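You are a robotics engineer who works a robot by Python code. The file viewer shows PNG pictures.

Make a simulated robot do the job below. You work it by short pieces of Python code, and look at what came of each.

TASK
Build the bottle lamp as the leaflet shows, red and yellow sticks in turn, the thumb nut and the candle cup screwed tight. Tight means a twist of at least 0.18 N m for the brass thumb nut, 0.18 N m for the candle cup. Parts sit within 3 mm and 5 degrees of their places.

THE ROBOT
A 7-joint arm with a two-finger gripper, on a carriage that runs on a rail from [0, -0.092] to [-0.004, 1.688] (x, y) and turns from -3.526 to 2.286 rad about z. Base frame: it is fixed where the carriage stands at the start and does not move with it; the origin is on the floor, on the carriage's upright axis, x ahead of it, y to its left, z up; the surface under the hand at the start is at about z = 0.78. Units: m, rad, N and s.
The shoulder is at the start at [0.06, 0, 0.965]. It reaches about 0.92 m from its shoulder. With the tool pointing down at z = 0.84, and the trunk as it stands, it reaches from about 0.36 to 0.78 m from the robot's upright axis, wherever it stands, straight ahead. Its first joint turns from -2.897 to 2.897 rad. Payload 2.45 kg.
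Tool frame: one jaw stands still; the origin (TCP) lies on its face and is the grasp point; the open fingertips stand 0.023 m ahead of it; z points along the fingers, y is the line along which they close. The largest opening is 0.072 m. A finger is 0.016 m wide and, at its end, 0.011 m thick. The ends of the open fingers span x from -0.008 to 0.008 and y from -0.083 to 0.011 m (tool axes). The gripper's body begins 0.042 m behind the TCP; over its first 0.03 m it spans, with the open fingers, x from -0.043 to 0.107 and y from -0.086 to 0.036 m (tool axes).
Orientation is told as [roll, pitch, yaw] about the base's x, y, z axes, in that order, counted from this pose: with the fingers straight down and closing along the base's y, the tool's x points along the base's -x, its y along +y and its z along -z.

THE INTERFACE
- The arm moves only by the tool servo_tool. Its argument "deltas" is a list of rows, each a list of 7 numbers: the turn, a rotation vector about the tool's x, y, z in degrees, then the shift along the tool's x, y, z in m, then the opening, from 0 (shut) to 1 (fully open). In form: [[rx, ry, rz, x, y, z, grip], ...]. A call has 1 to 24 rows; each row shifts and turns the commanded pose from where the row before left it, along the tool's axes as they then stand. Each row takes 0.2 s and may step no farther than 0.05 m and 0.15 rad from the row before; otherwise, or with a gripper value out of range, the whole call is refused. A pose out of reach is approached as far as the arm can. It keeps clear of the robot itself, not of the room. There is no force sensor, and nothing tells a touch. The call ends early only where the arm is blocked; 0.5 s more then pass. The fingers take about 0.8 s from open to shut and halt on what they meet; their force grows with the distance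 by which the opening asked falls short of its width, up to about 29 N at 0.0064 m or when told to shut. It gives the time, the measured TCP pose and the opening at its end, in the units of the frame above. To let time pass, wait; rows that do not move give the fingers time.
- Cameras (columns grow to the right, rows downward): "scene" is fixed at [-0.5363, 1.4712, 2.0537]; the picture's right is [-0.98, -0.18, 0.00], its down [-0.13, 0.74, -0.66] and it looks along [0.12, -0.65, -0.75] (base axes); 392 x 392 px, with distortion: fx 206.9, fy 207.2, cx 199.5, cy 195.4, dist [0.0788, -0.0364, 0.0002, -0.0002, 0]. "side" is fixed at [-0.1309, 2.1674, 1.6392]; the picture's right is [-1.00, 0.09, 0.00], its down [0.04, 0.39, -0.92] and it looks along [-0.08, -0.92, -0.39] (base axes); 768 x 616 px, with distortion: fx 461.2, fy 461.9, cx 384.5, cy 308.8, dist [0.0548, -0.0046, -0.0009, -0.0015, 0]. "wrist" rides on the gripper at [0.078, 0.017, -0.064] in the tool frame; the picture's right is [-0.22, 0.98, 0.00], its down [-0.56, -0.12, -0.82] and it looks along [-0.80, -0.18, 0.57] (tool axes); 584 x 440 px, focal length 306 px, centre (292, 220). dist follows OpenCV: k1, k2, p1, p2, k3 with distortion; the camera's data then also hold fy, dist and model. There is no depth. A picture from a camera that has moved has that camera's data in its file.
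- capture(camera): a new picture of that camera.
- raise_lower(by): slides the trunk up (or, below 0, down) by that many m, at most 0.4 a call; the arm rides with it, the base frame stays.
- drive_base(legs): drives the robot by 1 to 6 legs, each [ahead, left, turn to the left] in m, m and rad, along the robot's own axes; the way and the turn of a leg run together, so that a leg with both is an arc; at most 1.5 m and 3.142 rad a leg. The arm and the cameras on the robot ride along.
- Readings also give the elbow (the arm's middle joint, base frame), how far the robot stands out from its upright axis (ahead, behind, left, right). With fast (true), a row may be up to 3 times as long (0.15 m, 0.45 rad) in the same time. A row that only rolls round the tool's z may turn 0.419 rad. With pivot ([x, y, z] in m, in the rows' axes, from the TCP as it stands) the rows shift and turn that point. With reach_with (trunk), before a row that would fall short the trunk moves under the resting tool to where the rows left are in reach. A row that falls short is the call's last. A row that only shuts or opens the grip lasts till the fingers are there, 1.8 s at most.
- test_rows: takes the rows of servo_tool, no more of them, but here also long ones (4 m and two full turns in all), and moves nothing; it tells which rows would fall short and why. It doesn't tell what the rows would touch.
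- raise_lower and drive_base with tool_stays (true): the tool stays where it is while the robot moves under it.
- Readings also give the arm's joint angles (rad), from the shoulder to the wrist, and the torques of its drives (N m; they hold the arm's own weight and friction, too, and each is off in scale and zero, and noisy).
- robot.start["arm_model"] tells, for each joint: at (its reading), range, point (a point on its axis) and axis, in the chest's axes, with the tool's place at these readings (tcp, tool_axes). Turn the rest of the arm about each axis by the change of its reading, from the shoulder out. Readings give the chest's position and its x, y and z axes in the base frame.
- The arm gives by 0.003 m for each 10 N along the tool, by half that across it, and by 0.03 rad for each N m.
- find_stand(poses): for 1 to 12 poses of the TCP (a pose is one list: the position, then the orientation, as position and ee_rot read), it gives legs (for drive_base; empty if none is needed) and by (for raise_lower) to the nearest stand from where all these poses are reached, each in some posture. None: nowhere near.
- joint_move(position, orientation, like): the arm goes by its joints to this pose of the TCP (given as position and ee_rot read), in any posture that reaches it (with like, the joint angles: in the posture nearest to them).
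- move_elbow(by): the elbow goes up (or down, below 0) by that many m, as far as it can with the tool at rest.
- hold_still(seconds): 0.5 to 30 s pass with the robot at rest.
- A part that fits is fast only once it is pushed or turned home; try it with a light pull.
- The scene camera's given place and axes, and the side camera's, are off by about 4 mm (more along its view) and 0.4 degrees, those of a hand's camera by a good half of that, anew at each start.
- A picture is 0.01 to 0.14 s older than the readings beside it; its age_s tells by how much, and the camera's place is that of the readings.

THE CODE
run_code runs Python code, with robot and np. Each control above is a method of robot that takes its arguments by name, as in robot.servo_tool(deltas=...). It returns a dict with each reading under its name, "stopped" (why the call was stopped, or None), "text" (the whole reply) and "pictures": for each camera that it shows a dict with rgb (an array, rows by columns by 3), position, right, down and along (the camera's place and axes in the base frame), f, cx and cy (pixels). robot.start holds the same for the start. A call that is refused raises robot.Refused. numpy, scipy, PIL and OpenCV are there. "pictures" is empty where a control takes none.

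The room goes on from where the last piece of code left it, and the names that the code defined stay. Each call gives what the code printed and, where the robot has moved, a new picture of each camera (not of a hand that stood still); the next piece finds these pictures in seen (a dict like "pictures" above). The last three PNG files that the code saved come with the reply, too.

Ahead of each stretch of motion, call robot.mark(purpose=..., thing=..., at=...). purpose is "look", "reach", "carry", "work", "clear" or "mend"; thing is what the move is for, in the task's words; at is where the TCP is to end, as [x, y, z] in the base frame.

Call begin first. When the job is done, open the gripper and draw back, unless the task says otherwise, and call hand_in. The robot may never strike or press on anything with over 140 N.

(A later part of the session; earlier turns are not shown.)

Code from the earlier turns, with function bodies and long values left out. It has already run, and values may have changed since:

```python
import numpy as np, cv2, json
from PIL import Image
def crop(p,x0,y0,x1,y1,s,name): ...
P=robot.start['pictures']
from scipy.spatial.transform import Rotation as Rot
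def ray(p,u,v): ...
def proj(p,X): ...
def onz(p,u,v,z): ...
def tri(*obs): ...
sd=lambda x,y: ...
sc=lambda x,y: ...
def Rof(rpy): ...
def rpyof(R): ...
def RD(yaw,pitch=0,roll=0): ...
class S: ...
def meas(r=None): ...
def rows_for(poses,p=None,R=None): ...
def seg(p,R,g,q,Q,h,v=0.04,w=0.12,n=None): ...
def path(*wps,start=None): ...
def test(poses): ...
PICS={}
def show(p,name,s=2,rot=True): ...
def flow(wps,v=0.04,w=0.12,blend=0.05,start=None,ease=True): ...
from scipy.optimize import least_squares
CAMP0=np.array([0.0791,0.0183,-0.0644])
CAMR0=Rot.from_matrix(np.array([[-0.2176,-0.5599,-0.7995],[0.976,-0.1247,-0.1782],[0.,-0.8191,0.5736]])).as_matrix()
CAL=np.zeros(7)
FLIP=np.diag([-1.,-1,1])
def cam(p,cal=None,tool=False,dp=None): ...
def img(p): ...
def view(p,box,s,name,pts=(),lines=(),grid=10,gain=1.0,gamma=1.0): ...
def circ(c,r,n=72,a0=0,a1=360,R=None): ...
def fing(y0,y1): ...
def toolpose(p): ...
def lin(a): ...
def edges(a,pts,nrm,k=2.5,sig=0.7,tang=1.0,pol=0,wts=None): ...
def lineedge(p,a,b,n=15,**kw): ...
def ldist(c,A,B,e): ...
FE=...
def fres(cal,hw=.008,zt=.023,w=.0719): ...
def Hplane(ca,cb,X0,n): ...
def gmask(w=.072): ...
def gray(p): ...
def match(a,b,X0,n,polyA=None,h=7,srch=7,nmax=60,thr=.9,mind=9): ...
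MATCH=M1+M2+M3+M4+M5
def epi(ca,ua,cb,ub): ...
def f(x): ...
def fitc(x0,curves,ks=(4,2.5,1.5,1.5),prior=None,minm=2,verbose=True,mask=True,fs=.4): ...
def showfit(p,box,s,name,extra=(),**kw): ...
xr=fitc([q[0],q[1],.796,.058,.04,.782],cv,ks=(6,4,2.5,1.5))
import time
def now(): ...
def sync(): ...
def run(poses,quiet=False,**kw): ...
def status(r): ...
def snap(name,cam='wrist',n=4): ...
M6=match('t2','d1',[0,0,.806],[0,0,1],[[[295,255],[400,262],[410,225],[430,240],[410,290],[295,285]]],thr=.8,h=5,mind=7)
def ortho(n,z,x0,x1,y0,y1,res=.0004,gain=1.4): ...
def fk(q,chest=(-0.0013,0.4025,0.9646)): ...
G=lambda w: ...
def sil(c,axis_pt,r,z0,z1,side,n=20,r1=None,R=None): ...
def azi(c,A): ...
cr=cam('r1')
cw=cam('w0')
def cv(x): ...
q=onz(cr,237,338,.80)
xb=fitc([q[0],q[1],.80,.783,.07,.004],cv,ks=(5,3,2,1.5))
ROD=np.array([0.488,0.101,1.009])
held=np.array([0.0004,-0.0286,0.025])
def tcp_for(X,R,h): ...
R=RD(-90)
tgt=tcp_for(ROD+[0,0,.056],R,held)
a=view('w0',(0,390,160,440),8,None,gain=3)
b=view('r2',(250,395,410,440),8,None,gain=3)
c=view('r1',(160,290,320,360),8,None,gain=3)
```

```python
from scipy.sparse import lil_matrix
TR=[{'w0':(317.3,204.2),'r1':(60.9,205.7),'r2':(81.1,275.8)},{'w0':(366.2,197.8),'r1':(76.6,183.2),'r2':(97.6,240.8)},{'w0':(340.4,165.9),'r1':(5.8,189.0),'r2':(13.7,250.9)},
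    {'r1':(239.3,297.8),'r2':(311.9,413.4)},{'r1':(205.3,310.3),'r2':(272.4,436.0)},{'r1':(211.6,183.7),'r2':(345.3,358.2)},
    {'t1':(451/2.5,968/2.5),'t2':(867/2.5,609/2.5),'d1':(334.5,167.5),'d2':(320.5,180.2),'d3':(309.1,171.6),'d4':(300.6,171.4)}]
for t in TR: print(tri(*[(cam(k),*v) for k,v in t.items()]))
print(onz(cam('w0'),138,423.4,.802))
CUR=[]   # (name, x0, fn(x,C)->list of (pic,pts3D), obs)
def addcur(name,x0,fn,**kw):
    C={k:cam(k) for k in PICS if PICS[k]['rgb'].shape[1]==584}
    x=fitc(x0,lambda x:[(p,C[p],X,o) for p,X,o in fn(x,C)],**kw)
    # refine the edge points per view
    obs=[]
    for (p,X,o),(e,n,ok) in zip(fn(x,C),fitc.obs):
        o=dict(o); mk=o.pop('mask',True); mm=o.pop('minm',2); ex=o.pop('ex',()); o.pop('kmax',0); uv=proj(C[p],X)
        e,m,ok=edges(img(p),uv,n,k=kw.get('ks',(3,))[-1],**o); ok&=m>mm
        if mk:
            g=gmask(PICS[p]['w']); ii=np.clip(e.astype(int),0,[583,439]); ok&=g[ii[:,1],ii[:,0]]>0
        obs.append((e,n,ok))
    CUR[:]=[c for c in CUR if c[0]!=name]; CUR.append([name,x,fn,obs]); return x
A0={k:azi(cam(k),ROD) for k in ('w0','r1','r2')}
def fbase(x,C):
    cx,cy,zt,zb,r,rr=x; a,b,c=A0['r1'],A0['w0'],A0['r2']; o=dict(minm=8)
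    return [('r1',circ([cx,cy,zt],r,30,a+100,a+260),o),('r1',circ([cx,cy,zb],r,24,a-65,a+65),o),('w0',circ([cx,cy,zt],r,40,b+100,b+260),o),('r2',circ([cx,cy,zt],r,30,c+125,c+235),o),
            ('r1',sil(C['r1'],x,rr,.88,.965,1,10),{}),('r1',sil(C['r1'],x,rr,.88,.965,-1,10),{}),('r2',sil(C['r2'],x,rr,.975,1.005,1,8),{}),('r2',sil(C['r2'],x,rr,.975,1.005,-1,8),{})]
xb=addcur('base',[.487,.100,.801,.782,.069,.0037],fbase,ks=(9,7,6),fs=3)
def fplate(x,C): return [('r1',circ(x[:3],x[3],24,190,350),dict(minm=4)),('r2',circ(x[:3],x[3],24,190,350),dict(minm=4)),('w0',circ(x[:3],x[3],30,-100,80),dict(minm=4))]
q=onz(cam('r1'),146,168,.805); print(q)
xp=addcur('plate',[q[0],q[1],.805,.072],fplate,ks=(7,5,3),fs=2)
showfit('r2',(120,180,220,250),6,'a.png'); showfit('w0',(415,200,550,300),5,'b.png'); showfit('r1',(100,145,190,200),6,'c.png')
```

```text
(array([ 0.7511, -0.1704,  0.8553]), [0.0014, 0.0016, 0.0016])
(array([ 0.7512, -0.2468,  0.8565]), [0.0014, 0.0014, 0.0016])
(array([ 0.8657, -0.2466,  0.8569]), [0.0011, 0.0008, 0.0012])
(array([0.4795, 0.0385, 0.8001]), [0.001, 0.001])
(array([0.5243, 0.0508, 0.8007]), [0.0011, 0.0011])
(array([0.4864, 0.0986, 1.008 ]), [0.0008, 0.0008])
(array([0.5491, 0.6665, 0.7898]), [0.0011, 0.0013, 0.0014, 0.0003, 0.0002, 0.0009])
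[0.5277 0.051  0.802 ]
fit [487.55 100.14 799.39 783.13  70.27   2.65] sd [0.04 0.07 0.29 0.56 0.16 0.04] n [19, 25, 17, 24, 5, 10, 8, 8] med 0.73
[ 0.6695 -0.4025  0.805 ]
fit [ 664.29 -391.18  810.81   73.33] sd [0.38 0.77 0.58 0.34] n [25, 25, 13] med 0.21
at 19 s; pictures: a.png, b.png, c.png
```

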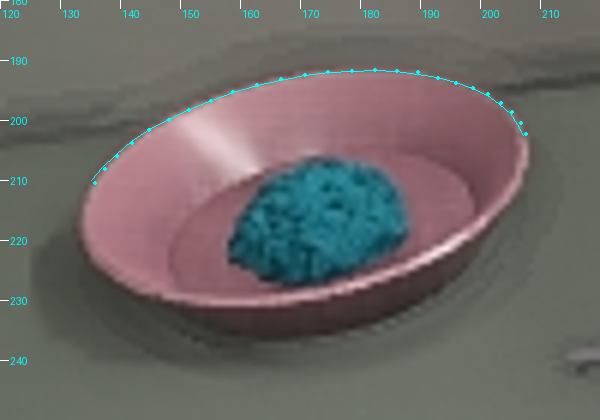

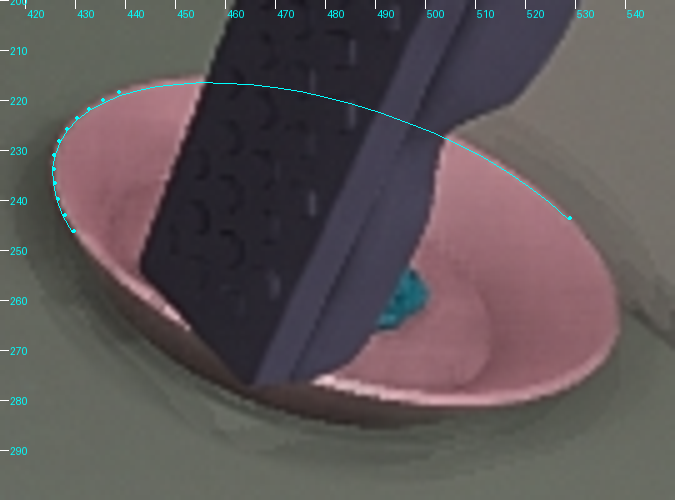

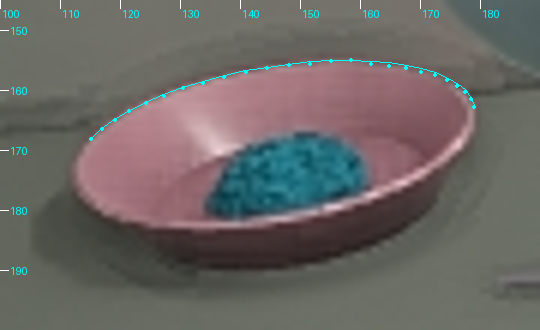

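```python
TR[4]['w0']=(138.0,423.4)
FE2=dict(mL=lineedge('r1',(419,248),(447,150),k=2.5),mR=lineedge('r1',(438.5,272),(480,163),k=2.5,pol=1),w=.0583)
def detect(fn,x,C,k):
    obs=[]
    for p,X,o in fn(x,C):
        o=dict(o); mk=o.pop('mask',True); mm=o.pop('minm',2); kk=min(k,o.pop('kmax',99)); ex=o.pop('ex',())
        uv=proj(C[p],X); t=np.gradient(uv,axis=0); t/=np.linalg.norm(t,axis=1)[:,None]+1e-12; n=np.stack([-t[:,1],t[:,0]],1)
        e,m,ok=edges(img(p),uv,n,k=kk,**o); ok&=m>mm
        if mk:
            g=gmask(PICS[p]['w']); ii=np.clip(e.astype(int),0,[583,439]); ok&=g[ii[:,1],ii[:,0]]>0
        for (a0,b0,a1,b1) in ex: ok&=~((uv[:,0]>a0)&(uv[:,0]<a1)&(uv[:,1]>b0)&(uv[:,1]<b1))
        obs.append((e,n,ok))
    return obs
CUR={'base':[np.array([.487,.100,.801,.783,.069,.0037]),fbase],'plate':[xp,fplate]}
def fring(x,C):
    cx,cy,z,ro,ri,zb=x; o=dict(minm=4)
    return [('t1',circ([cx,cy,z],ro,30,-130,90),o),('t1',circ([cx,cy,z],ri,15,100,260),o),('t2',circ([cx,cy,z],ro,12,10,70),o),('t2',circ([cx,cy,z],ri,12,170,230),o),('t2',circ([cx,cy,zb],ro,24,90,200),o)]+[(k,circ([cx,cy,zb],ro,24,100,185),o) for k in ('d1','d2','d3','d4')]
CUR['ring']=[xr.copy(),fring]
MATCH+=M6
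for a,b in (('d2','d3'),('d3','d4'),('d2','t2')):
    c=cam(a); poly=np.vstack([proj(c,circ([.549,.666,.808],.062,20,100,260)),proj(c,circ([.549,.666,.808],.045,20,260,100))])
    M=match(a,b,[0,0,.808],[0,0,1],[poly],thr=.85,h=5,mind=9,nmax=10); MATCH+=M; print(a,b,len(M))
BAX=dict(g=np.array([.0078,.0002,.023]))
def BA(ks=(None,4,2,1.5),sp=.0007,sr=.0015,fixf=True,verbose=True):
    names=sorted({k for t in TR for k in t}|{m[0] for m in MATCH}|{m[2] for m in MATCH}|{p for x,fn in CUR.values() for p,_,_ in fn(x,{k:cam(k) for k in PICS if PICS[k]['rgb'].shape[1]==584})})
    base={n:toolpose(PICS[n]) for n in names}
    def mk(n,cal,dp):
        tp,tR=base[n]; tp=tp+dp[:3]; tR=Rot.from_rotvec(dp[3:]).as_matrix()@tR; Rc=tR@cal[1]
        return dict(position=tp+tR@cal[0],right=Rc[:,0],down=Rc[:,1],along=Rc[:,2],f=cal[2],cx=292.,cy=220.)
    X=np.array([tri(*[(cam(k),*v) for k,v in t.items()])[0] for t in TR])
    x=np.r_[CAL,BAX['g'],np.concatenate([PICS[n].get('dp',np.zeros(6)) for n in names]),X.ravel(),np.concatenate([v[0] for v in CUR.values()])]
    i1=10+6*len(names); i2=i1+X.size
    MG={}
    for a,ua,b,ub in MATCH: MG.setdefault((a,b),[]).append(np.r_[ua,ub])
    MG={k:np.array(v) for k,v in MG.items()}
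    def dirs(c,u): d=((u[:,:1]-292)/c['f'])*c['right']+((u[:,1:]-220)/c['f'])*c['down']+c['along']; return d/np.linalg.norm(d,axis=1)[:,None]
    def cams(x):
        cal=(CAMP0+x[:3],Rot.from_rotvec(x[3:6]).as_matrix()@CAMR0@FLIP,306.3+x[6]*1000*(not fixf)); return {n:mk(n,cal,d) for n,d in zip(names,x[10:i1].reshape(-1,6))}
    def split(x):
        o=[];i=i2
        for v in CUR.values(): o.append(x[i:i+len(v[0])]); i+=len(v[0])
        return o
    for k in ks:
        OB=None if k is None else [detect(v[1],xx,cams(x),k) for v,xx in zip(CUR.values(),split(x))]
        def f(x):
            C=cams(x); hw,rec,zt=x[7:10]; c=cam('t2',np.r_[x[:6],x[6]*1000*(not fixf)],tool=True); w=.0719+rec; w2=FE2['w']+rec; dps=x[10:i1].reshape(-1,6)
            d=[ldist(c,[-hw,-w,zt],[-hw,-w,0],FE['mL']),ldist(c,[-hw,-w,zt],[hw,-w,zt],FE['mT']),ldist(c,[hw,-w,zt],[hw,-w,0],FE['mR']),ldist(c,[hw,rec,zt],[hw,rec,0],FE['fR'])+.3,ldist(c,[hw,rec,zt],[hw,.003,zt],FE['fT']),
               ldist(c,[-hw,-w2,zt],[-hw,-w2,0],FE2['mL'])*.5,ldist(c,[hw,-w2,zt],[hw,-w2,0],FE2['mR'])*.5]
            f.d=d
            r=[np.concatenate([v/np.sqrt(len(v))/.3 for v in d]),x[:3]/.0025,x[3:6]/np.radians(.3),[x[6]/.002,(hw-.008)/.0004,(rec-.0002)/.0004,(zt-.023)/.0005],(dps[:,:3]/sp).ravel(),(dps[:,3:]/sr).ravel()]
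            for (a,b),u in MG.items():
                d1,d2=dirs(C[a],u[:,:2]),dirs(C[b],u[:,2:]); B=C[b]['position']-C[a]['position']; n=np.cross(d1,d2); nn=np.linalg.norm(n,axis=1); n/=nn[:,None]
                t1=(np.cross(B,d2)*n).sum(1)/nn; t2=(np.cross(B,d1)*n).sum(1)/nn; r.append(np.arcsinh(n@B/np.hypot(t1,t2)*306/.35))
            for t,Xp in zip(TR,x[i1:i2].reshape(-1,3)):
                for n,u in t.items(): r.append(np.arcsinh((proj(C[n],Xp)-u)/.35))
            for j,(v,xx) in enumerate(zip(CUR.values(),split(x))):
                r.append((xx-v[0])/.02)
                if OB:
                    for (p,Xc,o),(e,n,ok) in zip(v[1](xx,C),OB[j]): r.append(np.arcsinh((((proj(C[p],Xc)-e)*n).sum(1))[ok]/.3)*.5)
            return np.concatenate(r)
        s=least_squares(f,x,x_scale=1e-3,max_nfev=15); x=s.x
    CAL[:6]=x[:6]; CAL[6]=x[6]*1000*(not fixf); BAX['g']=x[7:10]; BAX['X']=x[i1:i2].reshape(-1,3)
    for n,d in zip(names,x[10:i1].reshape(-1,6)): PICS[n]['dp']=d.copy()
    for v,xx in zip(CUR.values(),split(x)): v[0]=xx.copy()
    sd=np.sqrt(np.diag(np.linalg.pinv(s.jac.T@s.jac))); f(x)
    if verbose:
        print('cal',x[:3]*1000,np.degrees(x[3:6]),CAL[6],'g',x[7:10]*1000,'cost',s.cost,len(s.fun)); print('sd',sd[:3]*1000,np.degrees(sd[3:6])); print('finger res',[v.mean().round(2) for v in f.d])
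        for n in names: print(n,(PICS[n]['dp']*1000).round(1))
        for k,v in CUR.items(): print(k,(v[0]*1000).round(2))
t0=time.time(); BA(); print(BAX['X'],time.time()-t0)
```

```text
d2 d3 7
d3 d4 6
d2 t2 7
cal [ 0.9731 -2.2346 -4.8305] [-0.1158  0.1433 -0.3073] 0.0 g [ 7.8275  0.6337 23.1755] cost 45.1174301938323 607
sd [0.4835 0.3809 0.6909] [0.0647 0.0928 0.0972]
finger res [np.float64(0.01), np.float64(0.21), np.float64(0.24), np.float64(-0.06), np.float64(0.17), np.float64(0.06), np.float64(-0.17)]
d1 [-0.4  0.4 -1.   0.4  0.5  0.1]
d2 [-0.2  0.3  0.   0.6 -0.  -0.2]
d3 [-0.  -0.  -0.2 -0.6 -0.3  0. ]
d4 [ 0.3 -0.2  0.6  0.4 -0.1 -0.3]
leaf1 [ 0.1  0.2  0.   0.3 -0.2  0.1]
r1 [-0.2 -0.5  0.3  0.1  0.6 -0.5]
r2 [ 0.9  0.3 -0.1  0.2 -1.1 -0.1]
t1 [ 0.2  0.5  0.3  1.1 -0.4 -0.8]
t2 [ 0.1 -1.3  0.  -1.4  0.   0.3]
w0 [-0.7  0.2 -0.1 -0.2  0.4  0.7]
base [487.6  100.84 799.54 782.05  69.52   3.82]
plate [ 665.92 -393.23  809.8    73.56]
ring [548.06 514.66 799.23  63.67  44.57 785.07]
[[ 0.7526 -0.1705  0.8553]
 [ 0.753  -0.2476  0.856 ]
 [ 0.868  -0.2472  0.8566]
 [ 0.481   0.04    0.8016]
 [ 0.5258  0.0524  0.8026]
 [ 0.4875  0.0999  1.0093]
 [ 0.5478  0.6673  0.7909]] 48.25889730453491
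at 19 s; pictures: none, as the robot has not moved
```

```python
ct=cam('r2',tool=True); a=azi(ct,[0,-.029])
def cv(x): return [('r2',ct,circ(x[:3],x[3],60),{}),('r2',ct,circ([x[0],x[1],x[4]],x[3],30,a-70,a+70),{})]
xh=fitc([0,-.029,.017,.029,.023],cv,ks=(4,2,1.5),prior=lambda x:(x[1]+.02915)/.00005)
showfit('r2',(280,220,450,360),6,'a.png')
ROD=np.array([0.4876,0.1003,1.0093]); held=np.array([xh[0],xh[1],xh[4]+.001])
R=RD(-30); tgt=tcp_for(ROD+[0,0,.006],R,held); print(tgt)
robot.mark(purpose='carry',thing='tan disc',at=tgt.tolist())
def about(X0,X1,R1,h,n,g=None):
    """held point h goes straight X0->X1 while the hand turns"""
    rv=Rot.from_matrix(R1@S.R.T).as_rotvec(); st=np.ones(n); 
    if n>3: st[0]=st[-1]=.5
    out=[]
    for t in np.cumsum(st)/st.sum():
        Q=Rot.from_rotvec(rv*t).as_matrix()@S.R; out.append((X0+(np.array(X1)-X0)*t-Q@h,Q,S.g if g is None else S.g+(g-S.g)*t))
    return out
r=run(about(S.p+S.R@held,ROD+[0,0,.006],R,held,9))
p=snap('r3'); c=cam('r3'); tp,tR=toolpose(p); H=tp+tR@held; print(H)
view('r3',(260,200,460,440),5,'b.png',lines=[proj(c,sil(c,H,.0038,.9,1.0,s_)) for s_ in (1,-1)])
```

```text
fit [ -0.77 -29.15  19.46  29.    25.41] sd [0.08 0.02 0.08 0.04 0.09] n [38, 24] med 0.11
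[0.5015 0.1259 1.0417]
t 20.9 stop None p [0.5003 0.1256 1.0427] rpy [  0.04   0.27 -29.97] w 0.0583 | err [-1.2 -0.3  1. ] [0.17 0.21 0.03] | vs accumulated [-1.2 -0.3  1. ] [0.17 0.21 0.03]
   q [0.222, 0.483, -0.503, 1.527, -0.164, 1.419, -0.648] tau [0.4, -19.67, -1.74, -7.69, -0.23, -0.06, 0.0] chest z 0.965
[0.4864 0.1001 1.0163]
at 21 s; pictures: scene, wrist, side, a.png, b.png
```

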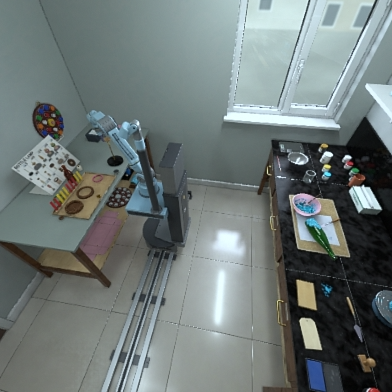

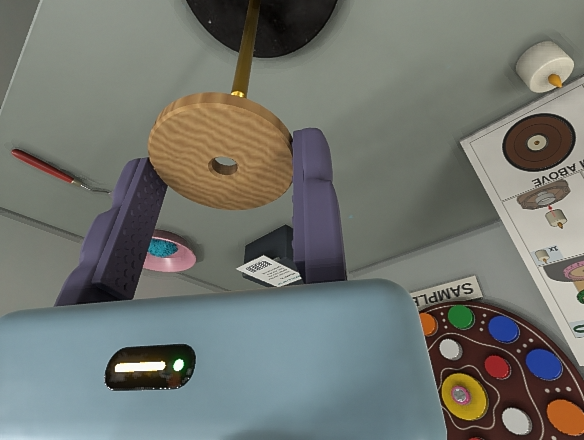

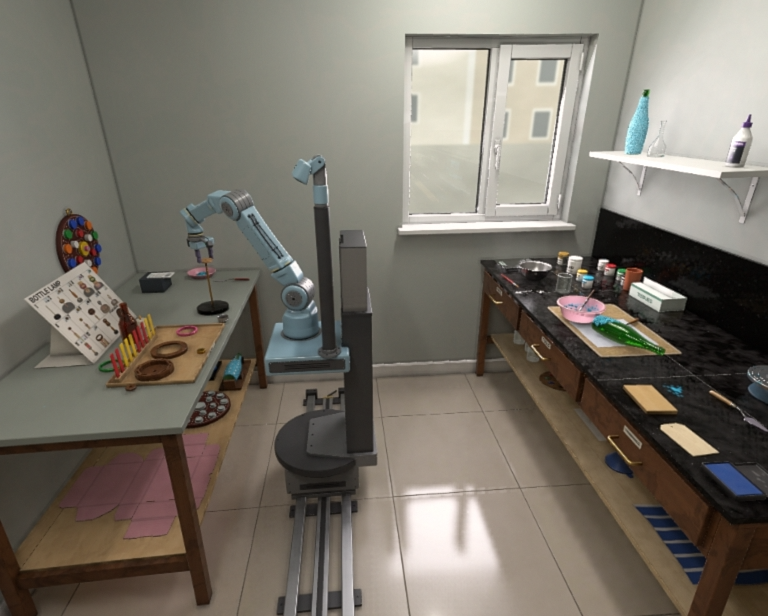

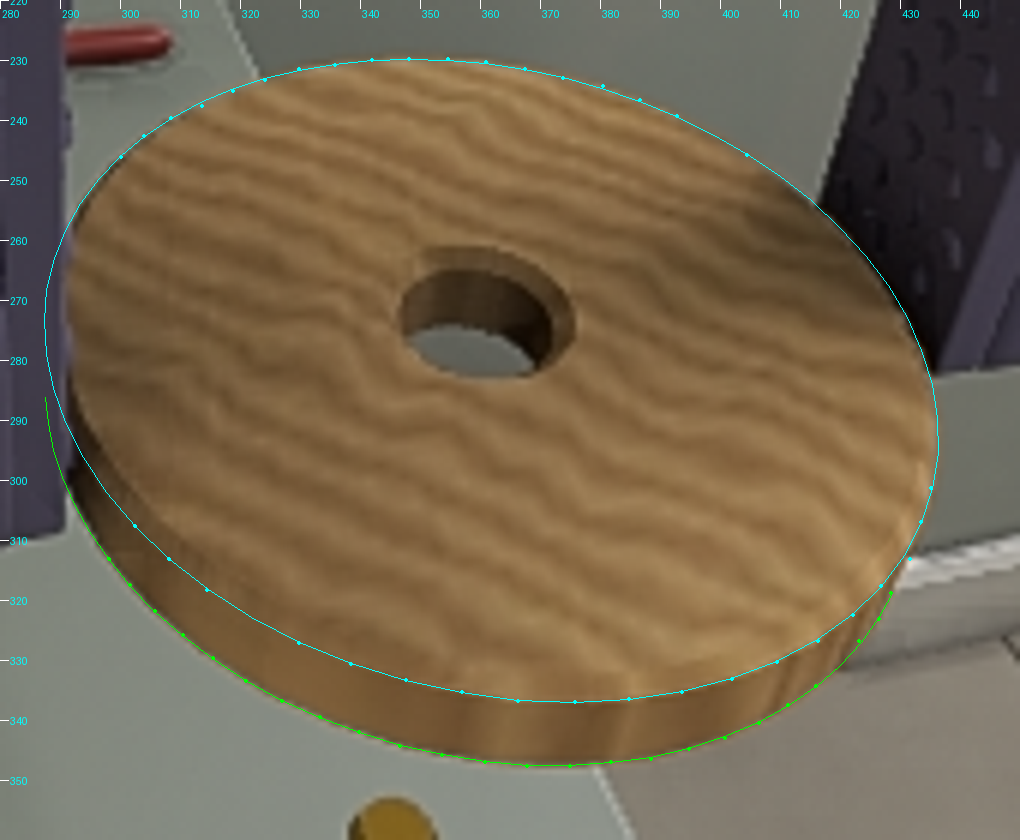

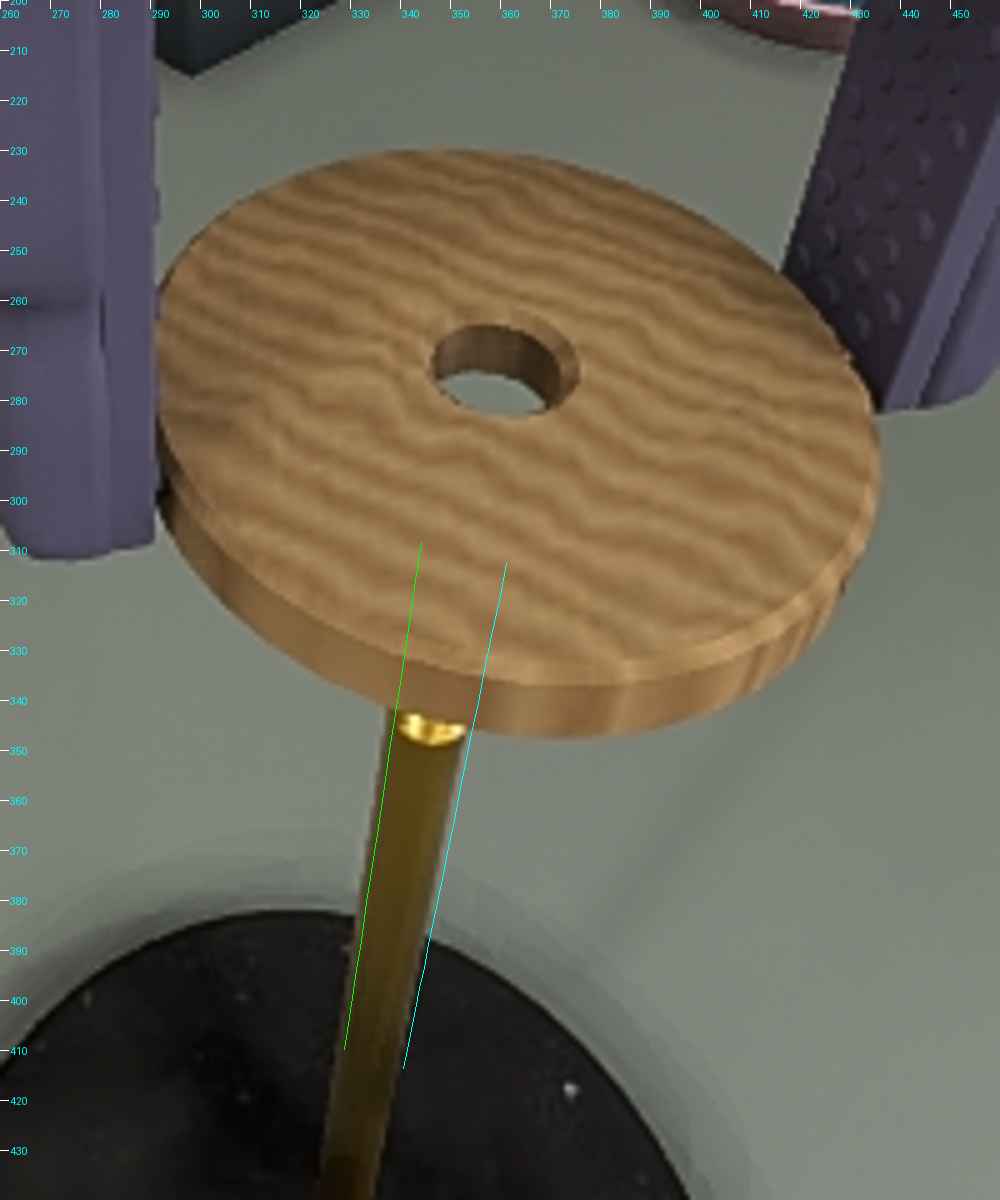

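```python
def rodcurves(n,c,x,zt,rr=.0039,zs=(.93,.968)):
    a=azi(c,x)
    return [(n,c,sil(c,x,rr,*zs,1,10),{}),(n,c,sil(c,x,rr,*zs,-1,10),{}),(n,c,circ([x[0],x[1],zt],rr,8,a-40,a+40),dict(tang=.5))]
for n in ('r1','r2'):
    c=cam(n); a=azi(c,ROD)
    print(n,fitc([.9745],lambda x:[(n,c,circ([ROD[0],ROD[1],x[0]],.0039,8,a-40,a+40),dict(tang=.5))],verbose=False,ks=(3,2)))
c=cam('r3'); a=azi(c,ROD); xb=CUR['base'][0]
x1=fitc([*ROD[:2],.0039],lambda x:rodcurves('r3',c,x,.9745,x[2]),ks=(3,2,1.5))
showfit('r3',(300,330,380,420),10,'a.png')
x2=fitc(ROD[:2],lambda x:[('r3',c,circ([x[0],x[1],xb[2]],xb[4],40,a+110,a+250),dict(minm=8))],ks=(3,2,1.5))
print('held centre',H)
```

```text
r1 [0.9763]
r2 [0.9759]
fit [487.48  99.75   3.87] sd [0.06 0.08 0.04] n [10, 10, 8] med 0.1
fit [486.62 101.16] sd [0.09 0.08] n [34] med 0.1
held centre [0.4864 0.1001 1.0163]
at 21 s; pictures: a.png
```

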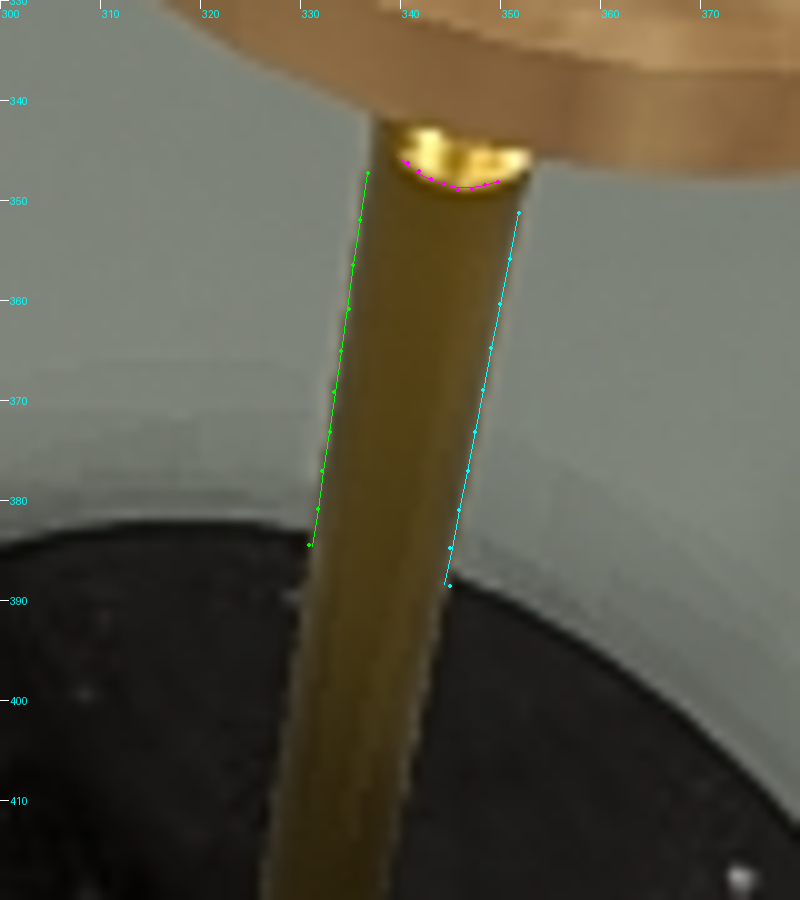

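```python
robot.mark(purpose='carry',thing='tan disc',at=[0.502,0.1265,0.982])
r=run(path(dict(p=S.p+[.0005,.0006,-.004],n=1),dict(p=S.p+[.0005,.0006,-.020],n=4)))
p=snap('r4'); view('r4',(260,200,460,440),5,'b.png')
```

```text
t 22.2 stop None p [0.5023 0.1259 1.0227] rpy [ -0.01   0.34 -30.1 ] w 0.0583 | err [ 0.3 -0.7  1. ] [ 0.16  0.3  -0.1 ] | vs accumulated [ 0.3 -0.7  1. ] [ 0.16  0.3  -0.1 ]
   q [0.223, 0.501, -0.496, 1.564, -0.129, 1.353, -0.63] tau [0.72, -19.82, -1.95, -7.55, -0.16, -0.08, -0.04] chest z 0.965
at 22 s; pictures: scene, wrist, side, b.png
```

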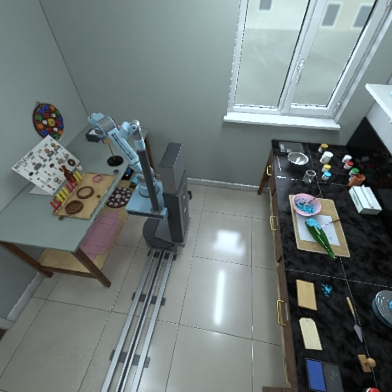

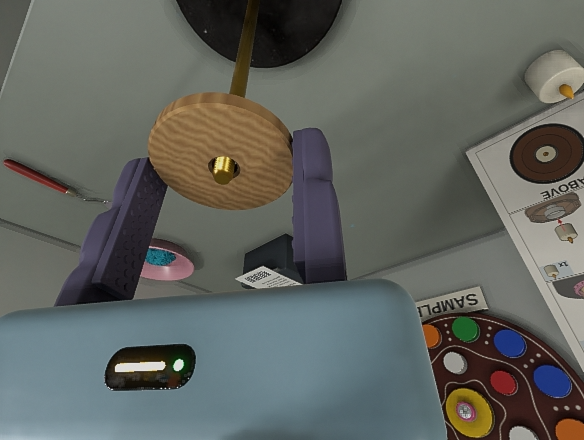

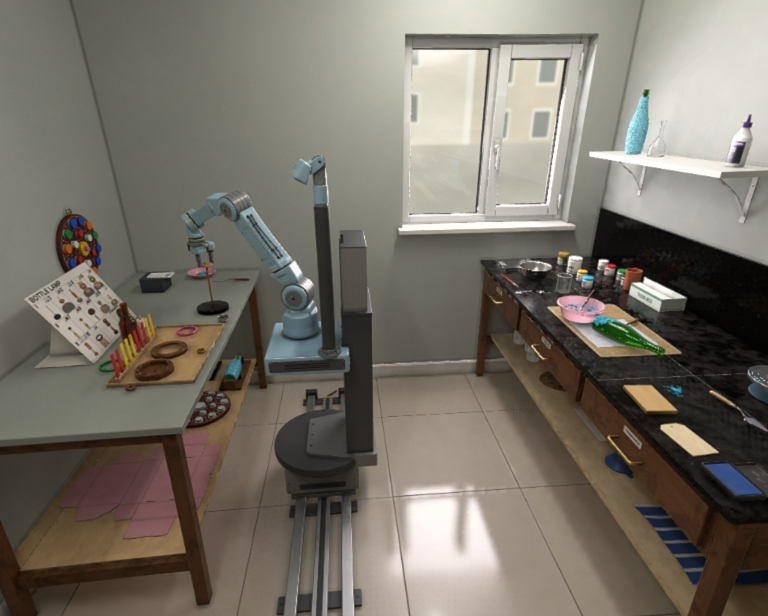

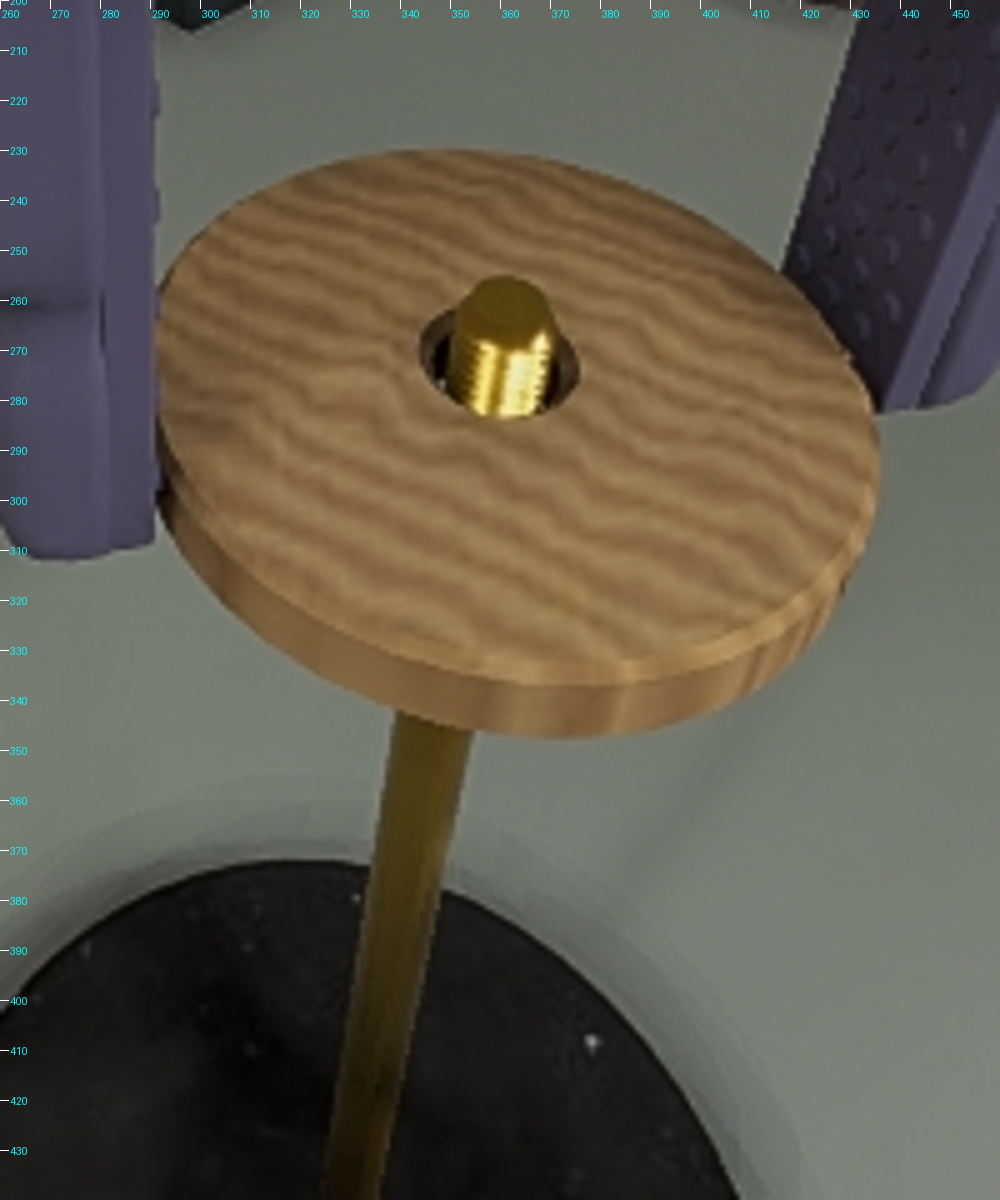

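```python
r=run(path(dict(p=S.p+[0,0,-.042],n=3),dict(n=1)),quiet=True)
robot.mark(purpose='clear',thing='tan disc',at=(S.p+[0,0,.07]).tolist())
r=run(path(dict(p=S.p+S.R@[0,.002,0],g=G(.066),n=1),dict(p=S.p+S.R@[0,.005,0],g=1,n=1),dict(n=1)))
p=snap('r5'); view('r5',(200,130,520,440),4,'b.png',grid=20)
```

```text
t 24.0 stop None p [0.5043 0.129  0.9803] rpy [ -0.1   0.2 -30.1] w 0.072 | err [-0.2 -1.8  0.5] [ 0.01  0.23 -0.1 ] | vs accumulated [-0.2 -1.8  0.5] [ 0.01  0.23 -0.1 ]
   q [0.222, 0.539, -0.48, 1.635, -0.059, 1.22, -0.599] tau [0.31, -21.06, -2.1, -6.87, -0.21, -0.12, -0.01] chest z 0.965
at 24 s; pictures: scene, wrist, side, b.png
```

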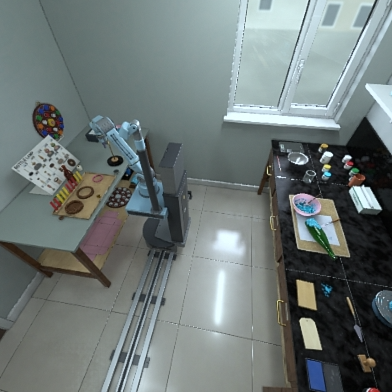

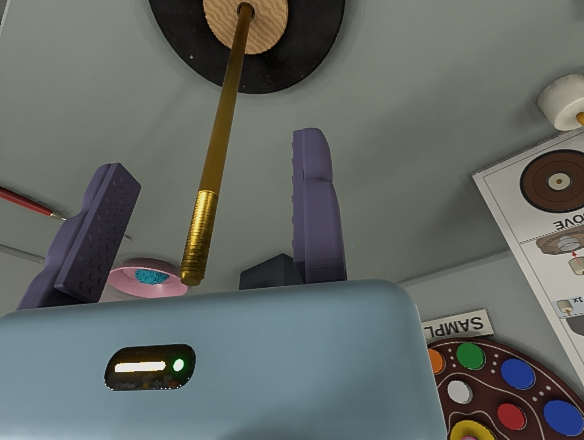

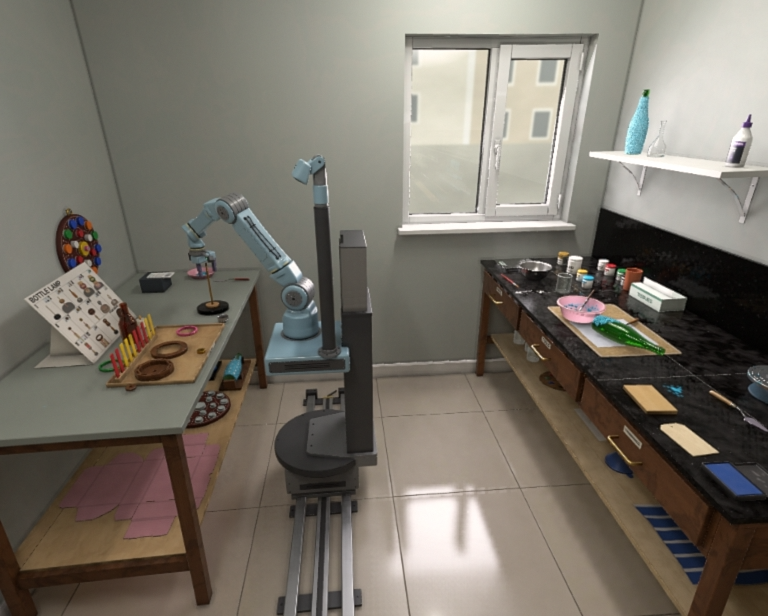

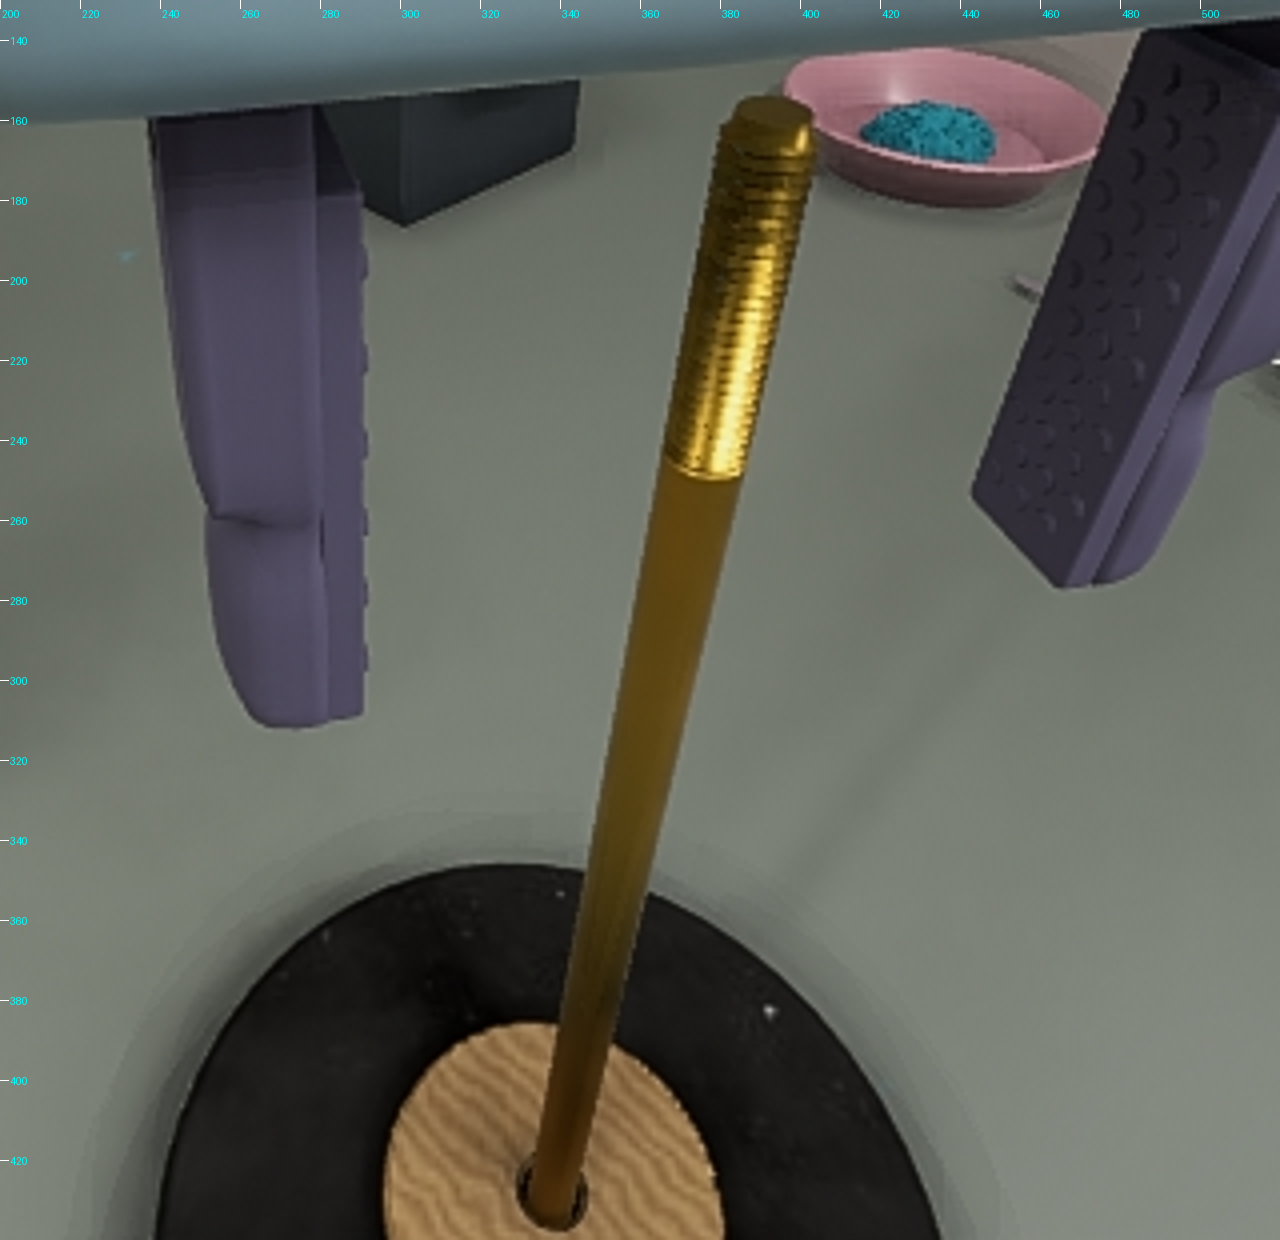

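```python
c=cam('r5'); a=azi(c,ROD)
x=fitc([*ROD,.0039,.976],lambda x:rodcurves('r5',c,x,x[4],x[3],(.86,.965))+[('r5',c,circ(x[:3],.003,12,a+100,a+260),{}),('r5',c,circ([x[0],x[1],xb[2]],xb[4],40,a+90,a+270),dict(minm=8))],ks=(4,2,1.5))
cl=cam('leaf1'); c1=cam('t1')
for z in (.93,.94,.95,.96,.97): q=onz(cl,284.3,386.3,z); print(q,proj(c1,q),proj(c1,[q[0],q[1],.782]))
view('t1',(365,125,475,265),8,'a.png',gain=1.5); view('leaf1',(240,355,340,440),9,'b.png',gain=1.5)
crop(P['side'],105,290,155,370,12,'c.png')
```

```text
fit [ 487.58   99.88 1010.49    3.83  976.1 ] sd [0.05 0.07 0.05 0.04 0.09] n [10, 10, 9, 13, 33] med 0.13
[0.7351 0.4039 0.93  ] [439.7925 133.4009] [401.4607 231.6776]
[0.7284 0.4033 0.94  ] [446.6841 127.5175] [403.5297 235.1528]
[0.7216 0.4027 0.95  ] [454.109  121.1788] [405.6473 238.7096]
[0.7148 0.4021 0.96  ] [462.1315 114.33  ] [407.8153 242.351 ]
[0.708  0.4015 0.97  ] [470.8269 106.9067] [410.0354 246.08  ]
at 24 s; pictures: a.png, b.png, c.png
```

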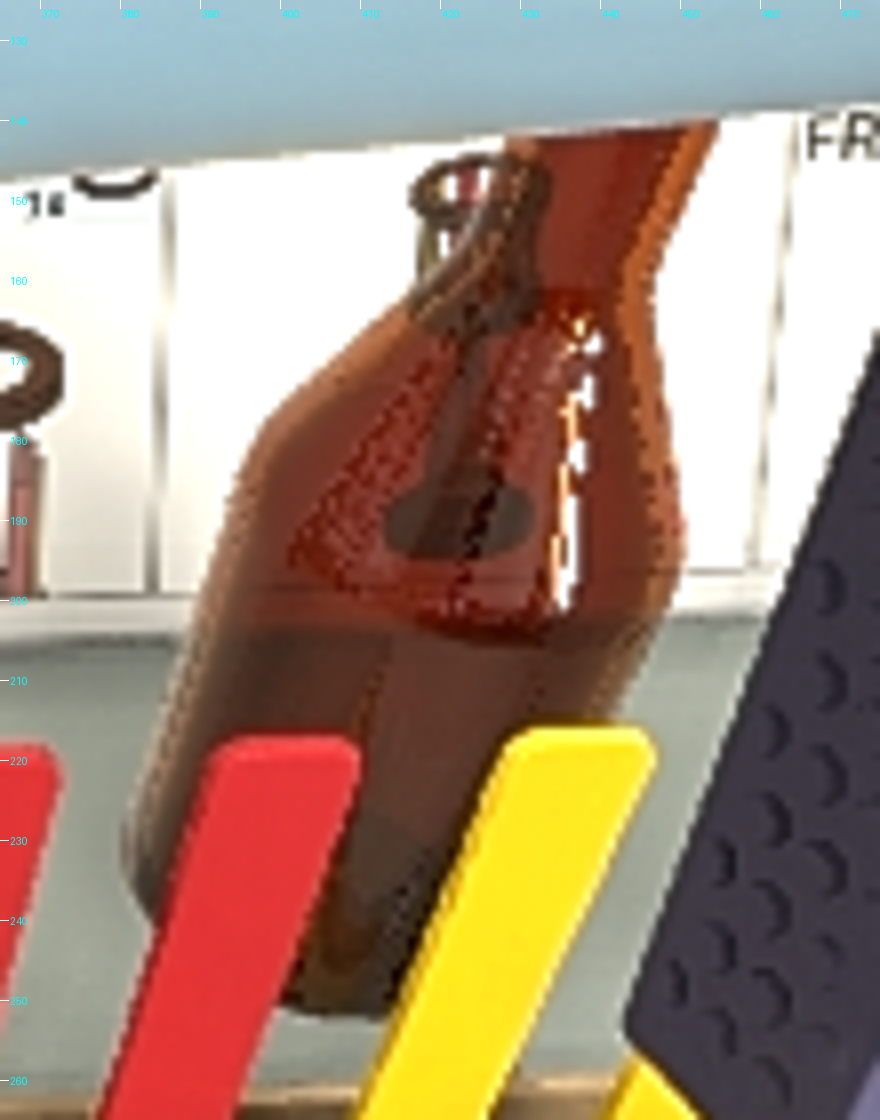

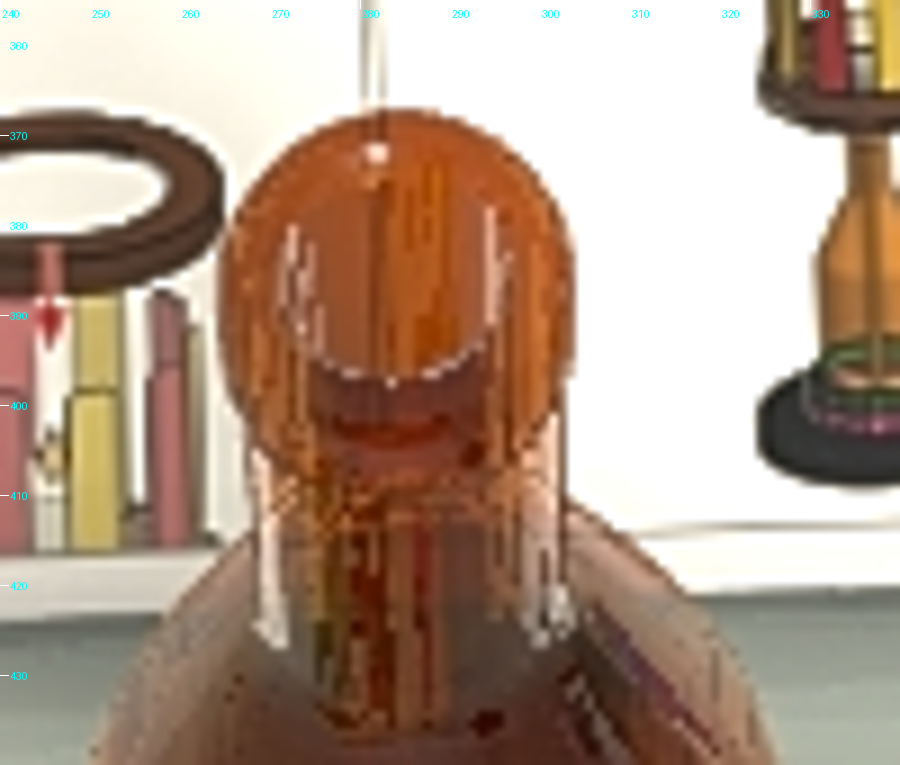

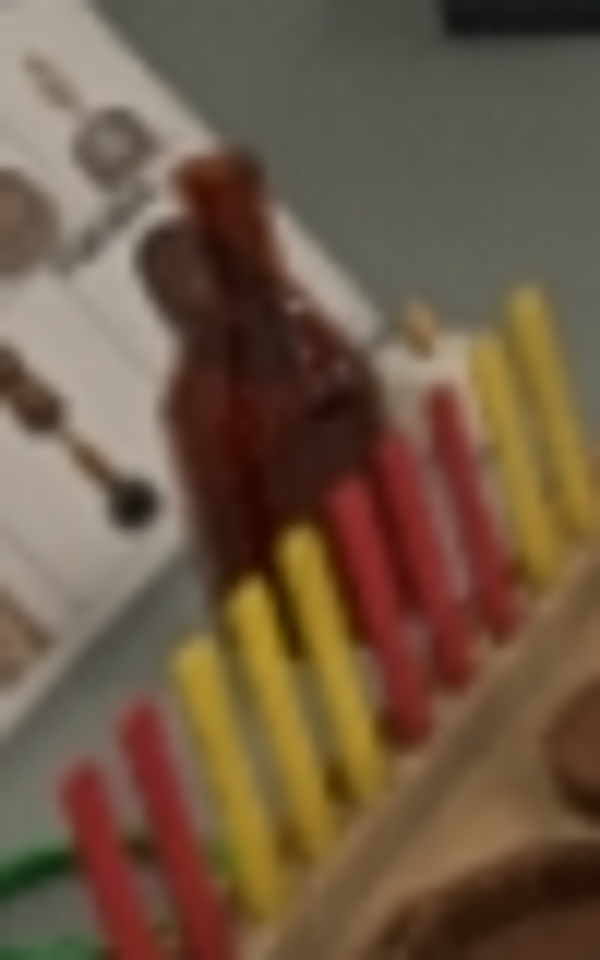

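```python
ROD=np.array([0.4875,0.1002,1.0100])
BOT=np.array([0.7225,0.4028,0.949]); R=RD(-20)
tgt=BOT+R@[0,.025,0]+[0,0,.055]
robot.mark(purpose='clear',thing='tan disc',at=[S.p[0],S.p[1],1.06])
ps=flow([dict(p=[S.p[0],S.p[1],1.075],b=.03),dict(p=tgt,R=R,g=G(.05))],v=.045)
test(ps)
r=run(ps[:2],quiet=True) if False else None
robot.mark(purpose='reach',thing='bottle',at=(BOT+R@[0,.014,0]+[0,0,.009]).tolist())
r=run(ps)
p=snap('b1'); view('b1',(200,130,520,440),4,'b.png',grid=20,lines=[proj(cam('b1'),circ(BOT,.013))])
```

```text
every row is in reach
t 27.2 stop None p [0.731  0.4254 1.006 ] rpy [ -0.01   0.24 -20.02] w 0.0497 | err [-0.1 -0.9  2. ] [ 0.07  0.23 -0.02] | vs accumulated [-0.1 -0.9  2. ] [ 0.07  0.23 -0.02]
   q [-0.159, 0.942, -0.375, 0.744, -0.265, 1.81, -0.309] tau [1.03, -28.18, -1.95, -7.85, -0.15, 0.08, -0.12] chest z 0.9648
at 27 s; pictures: scene, wrist, side, b.png
```

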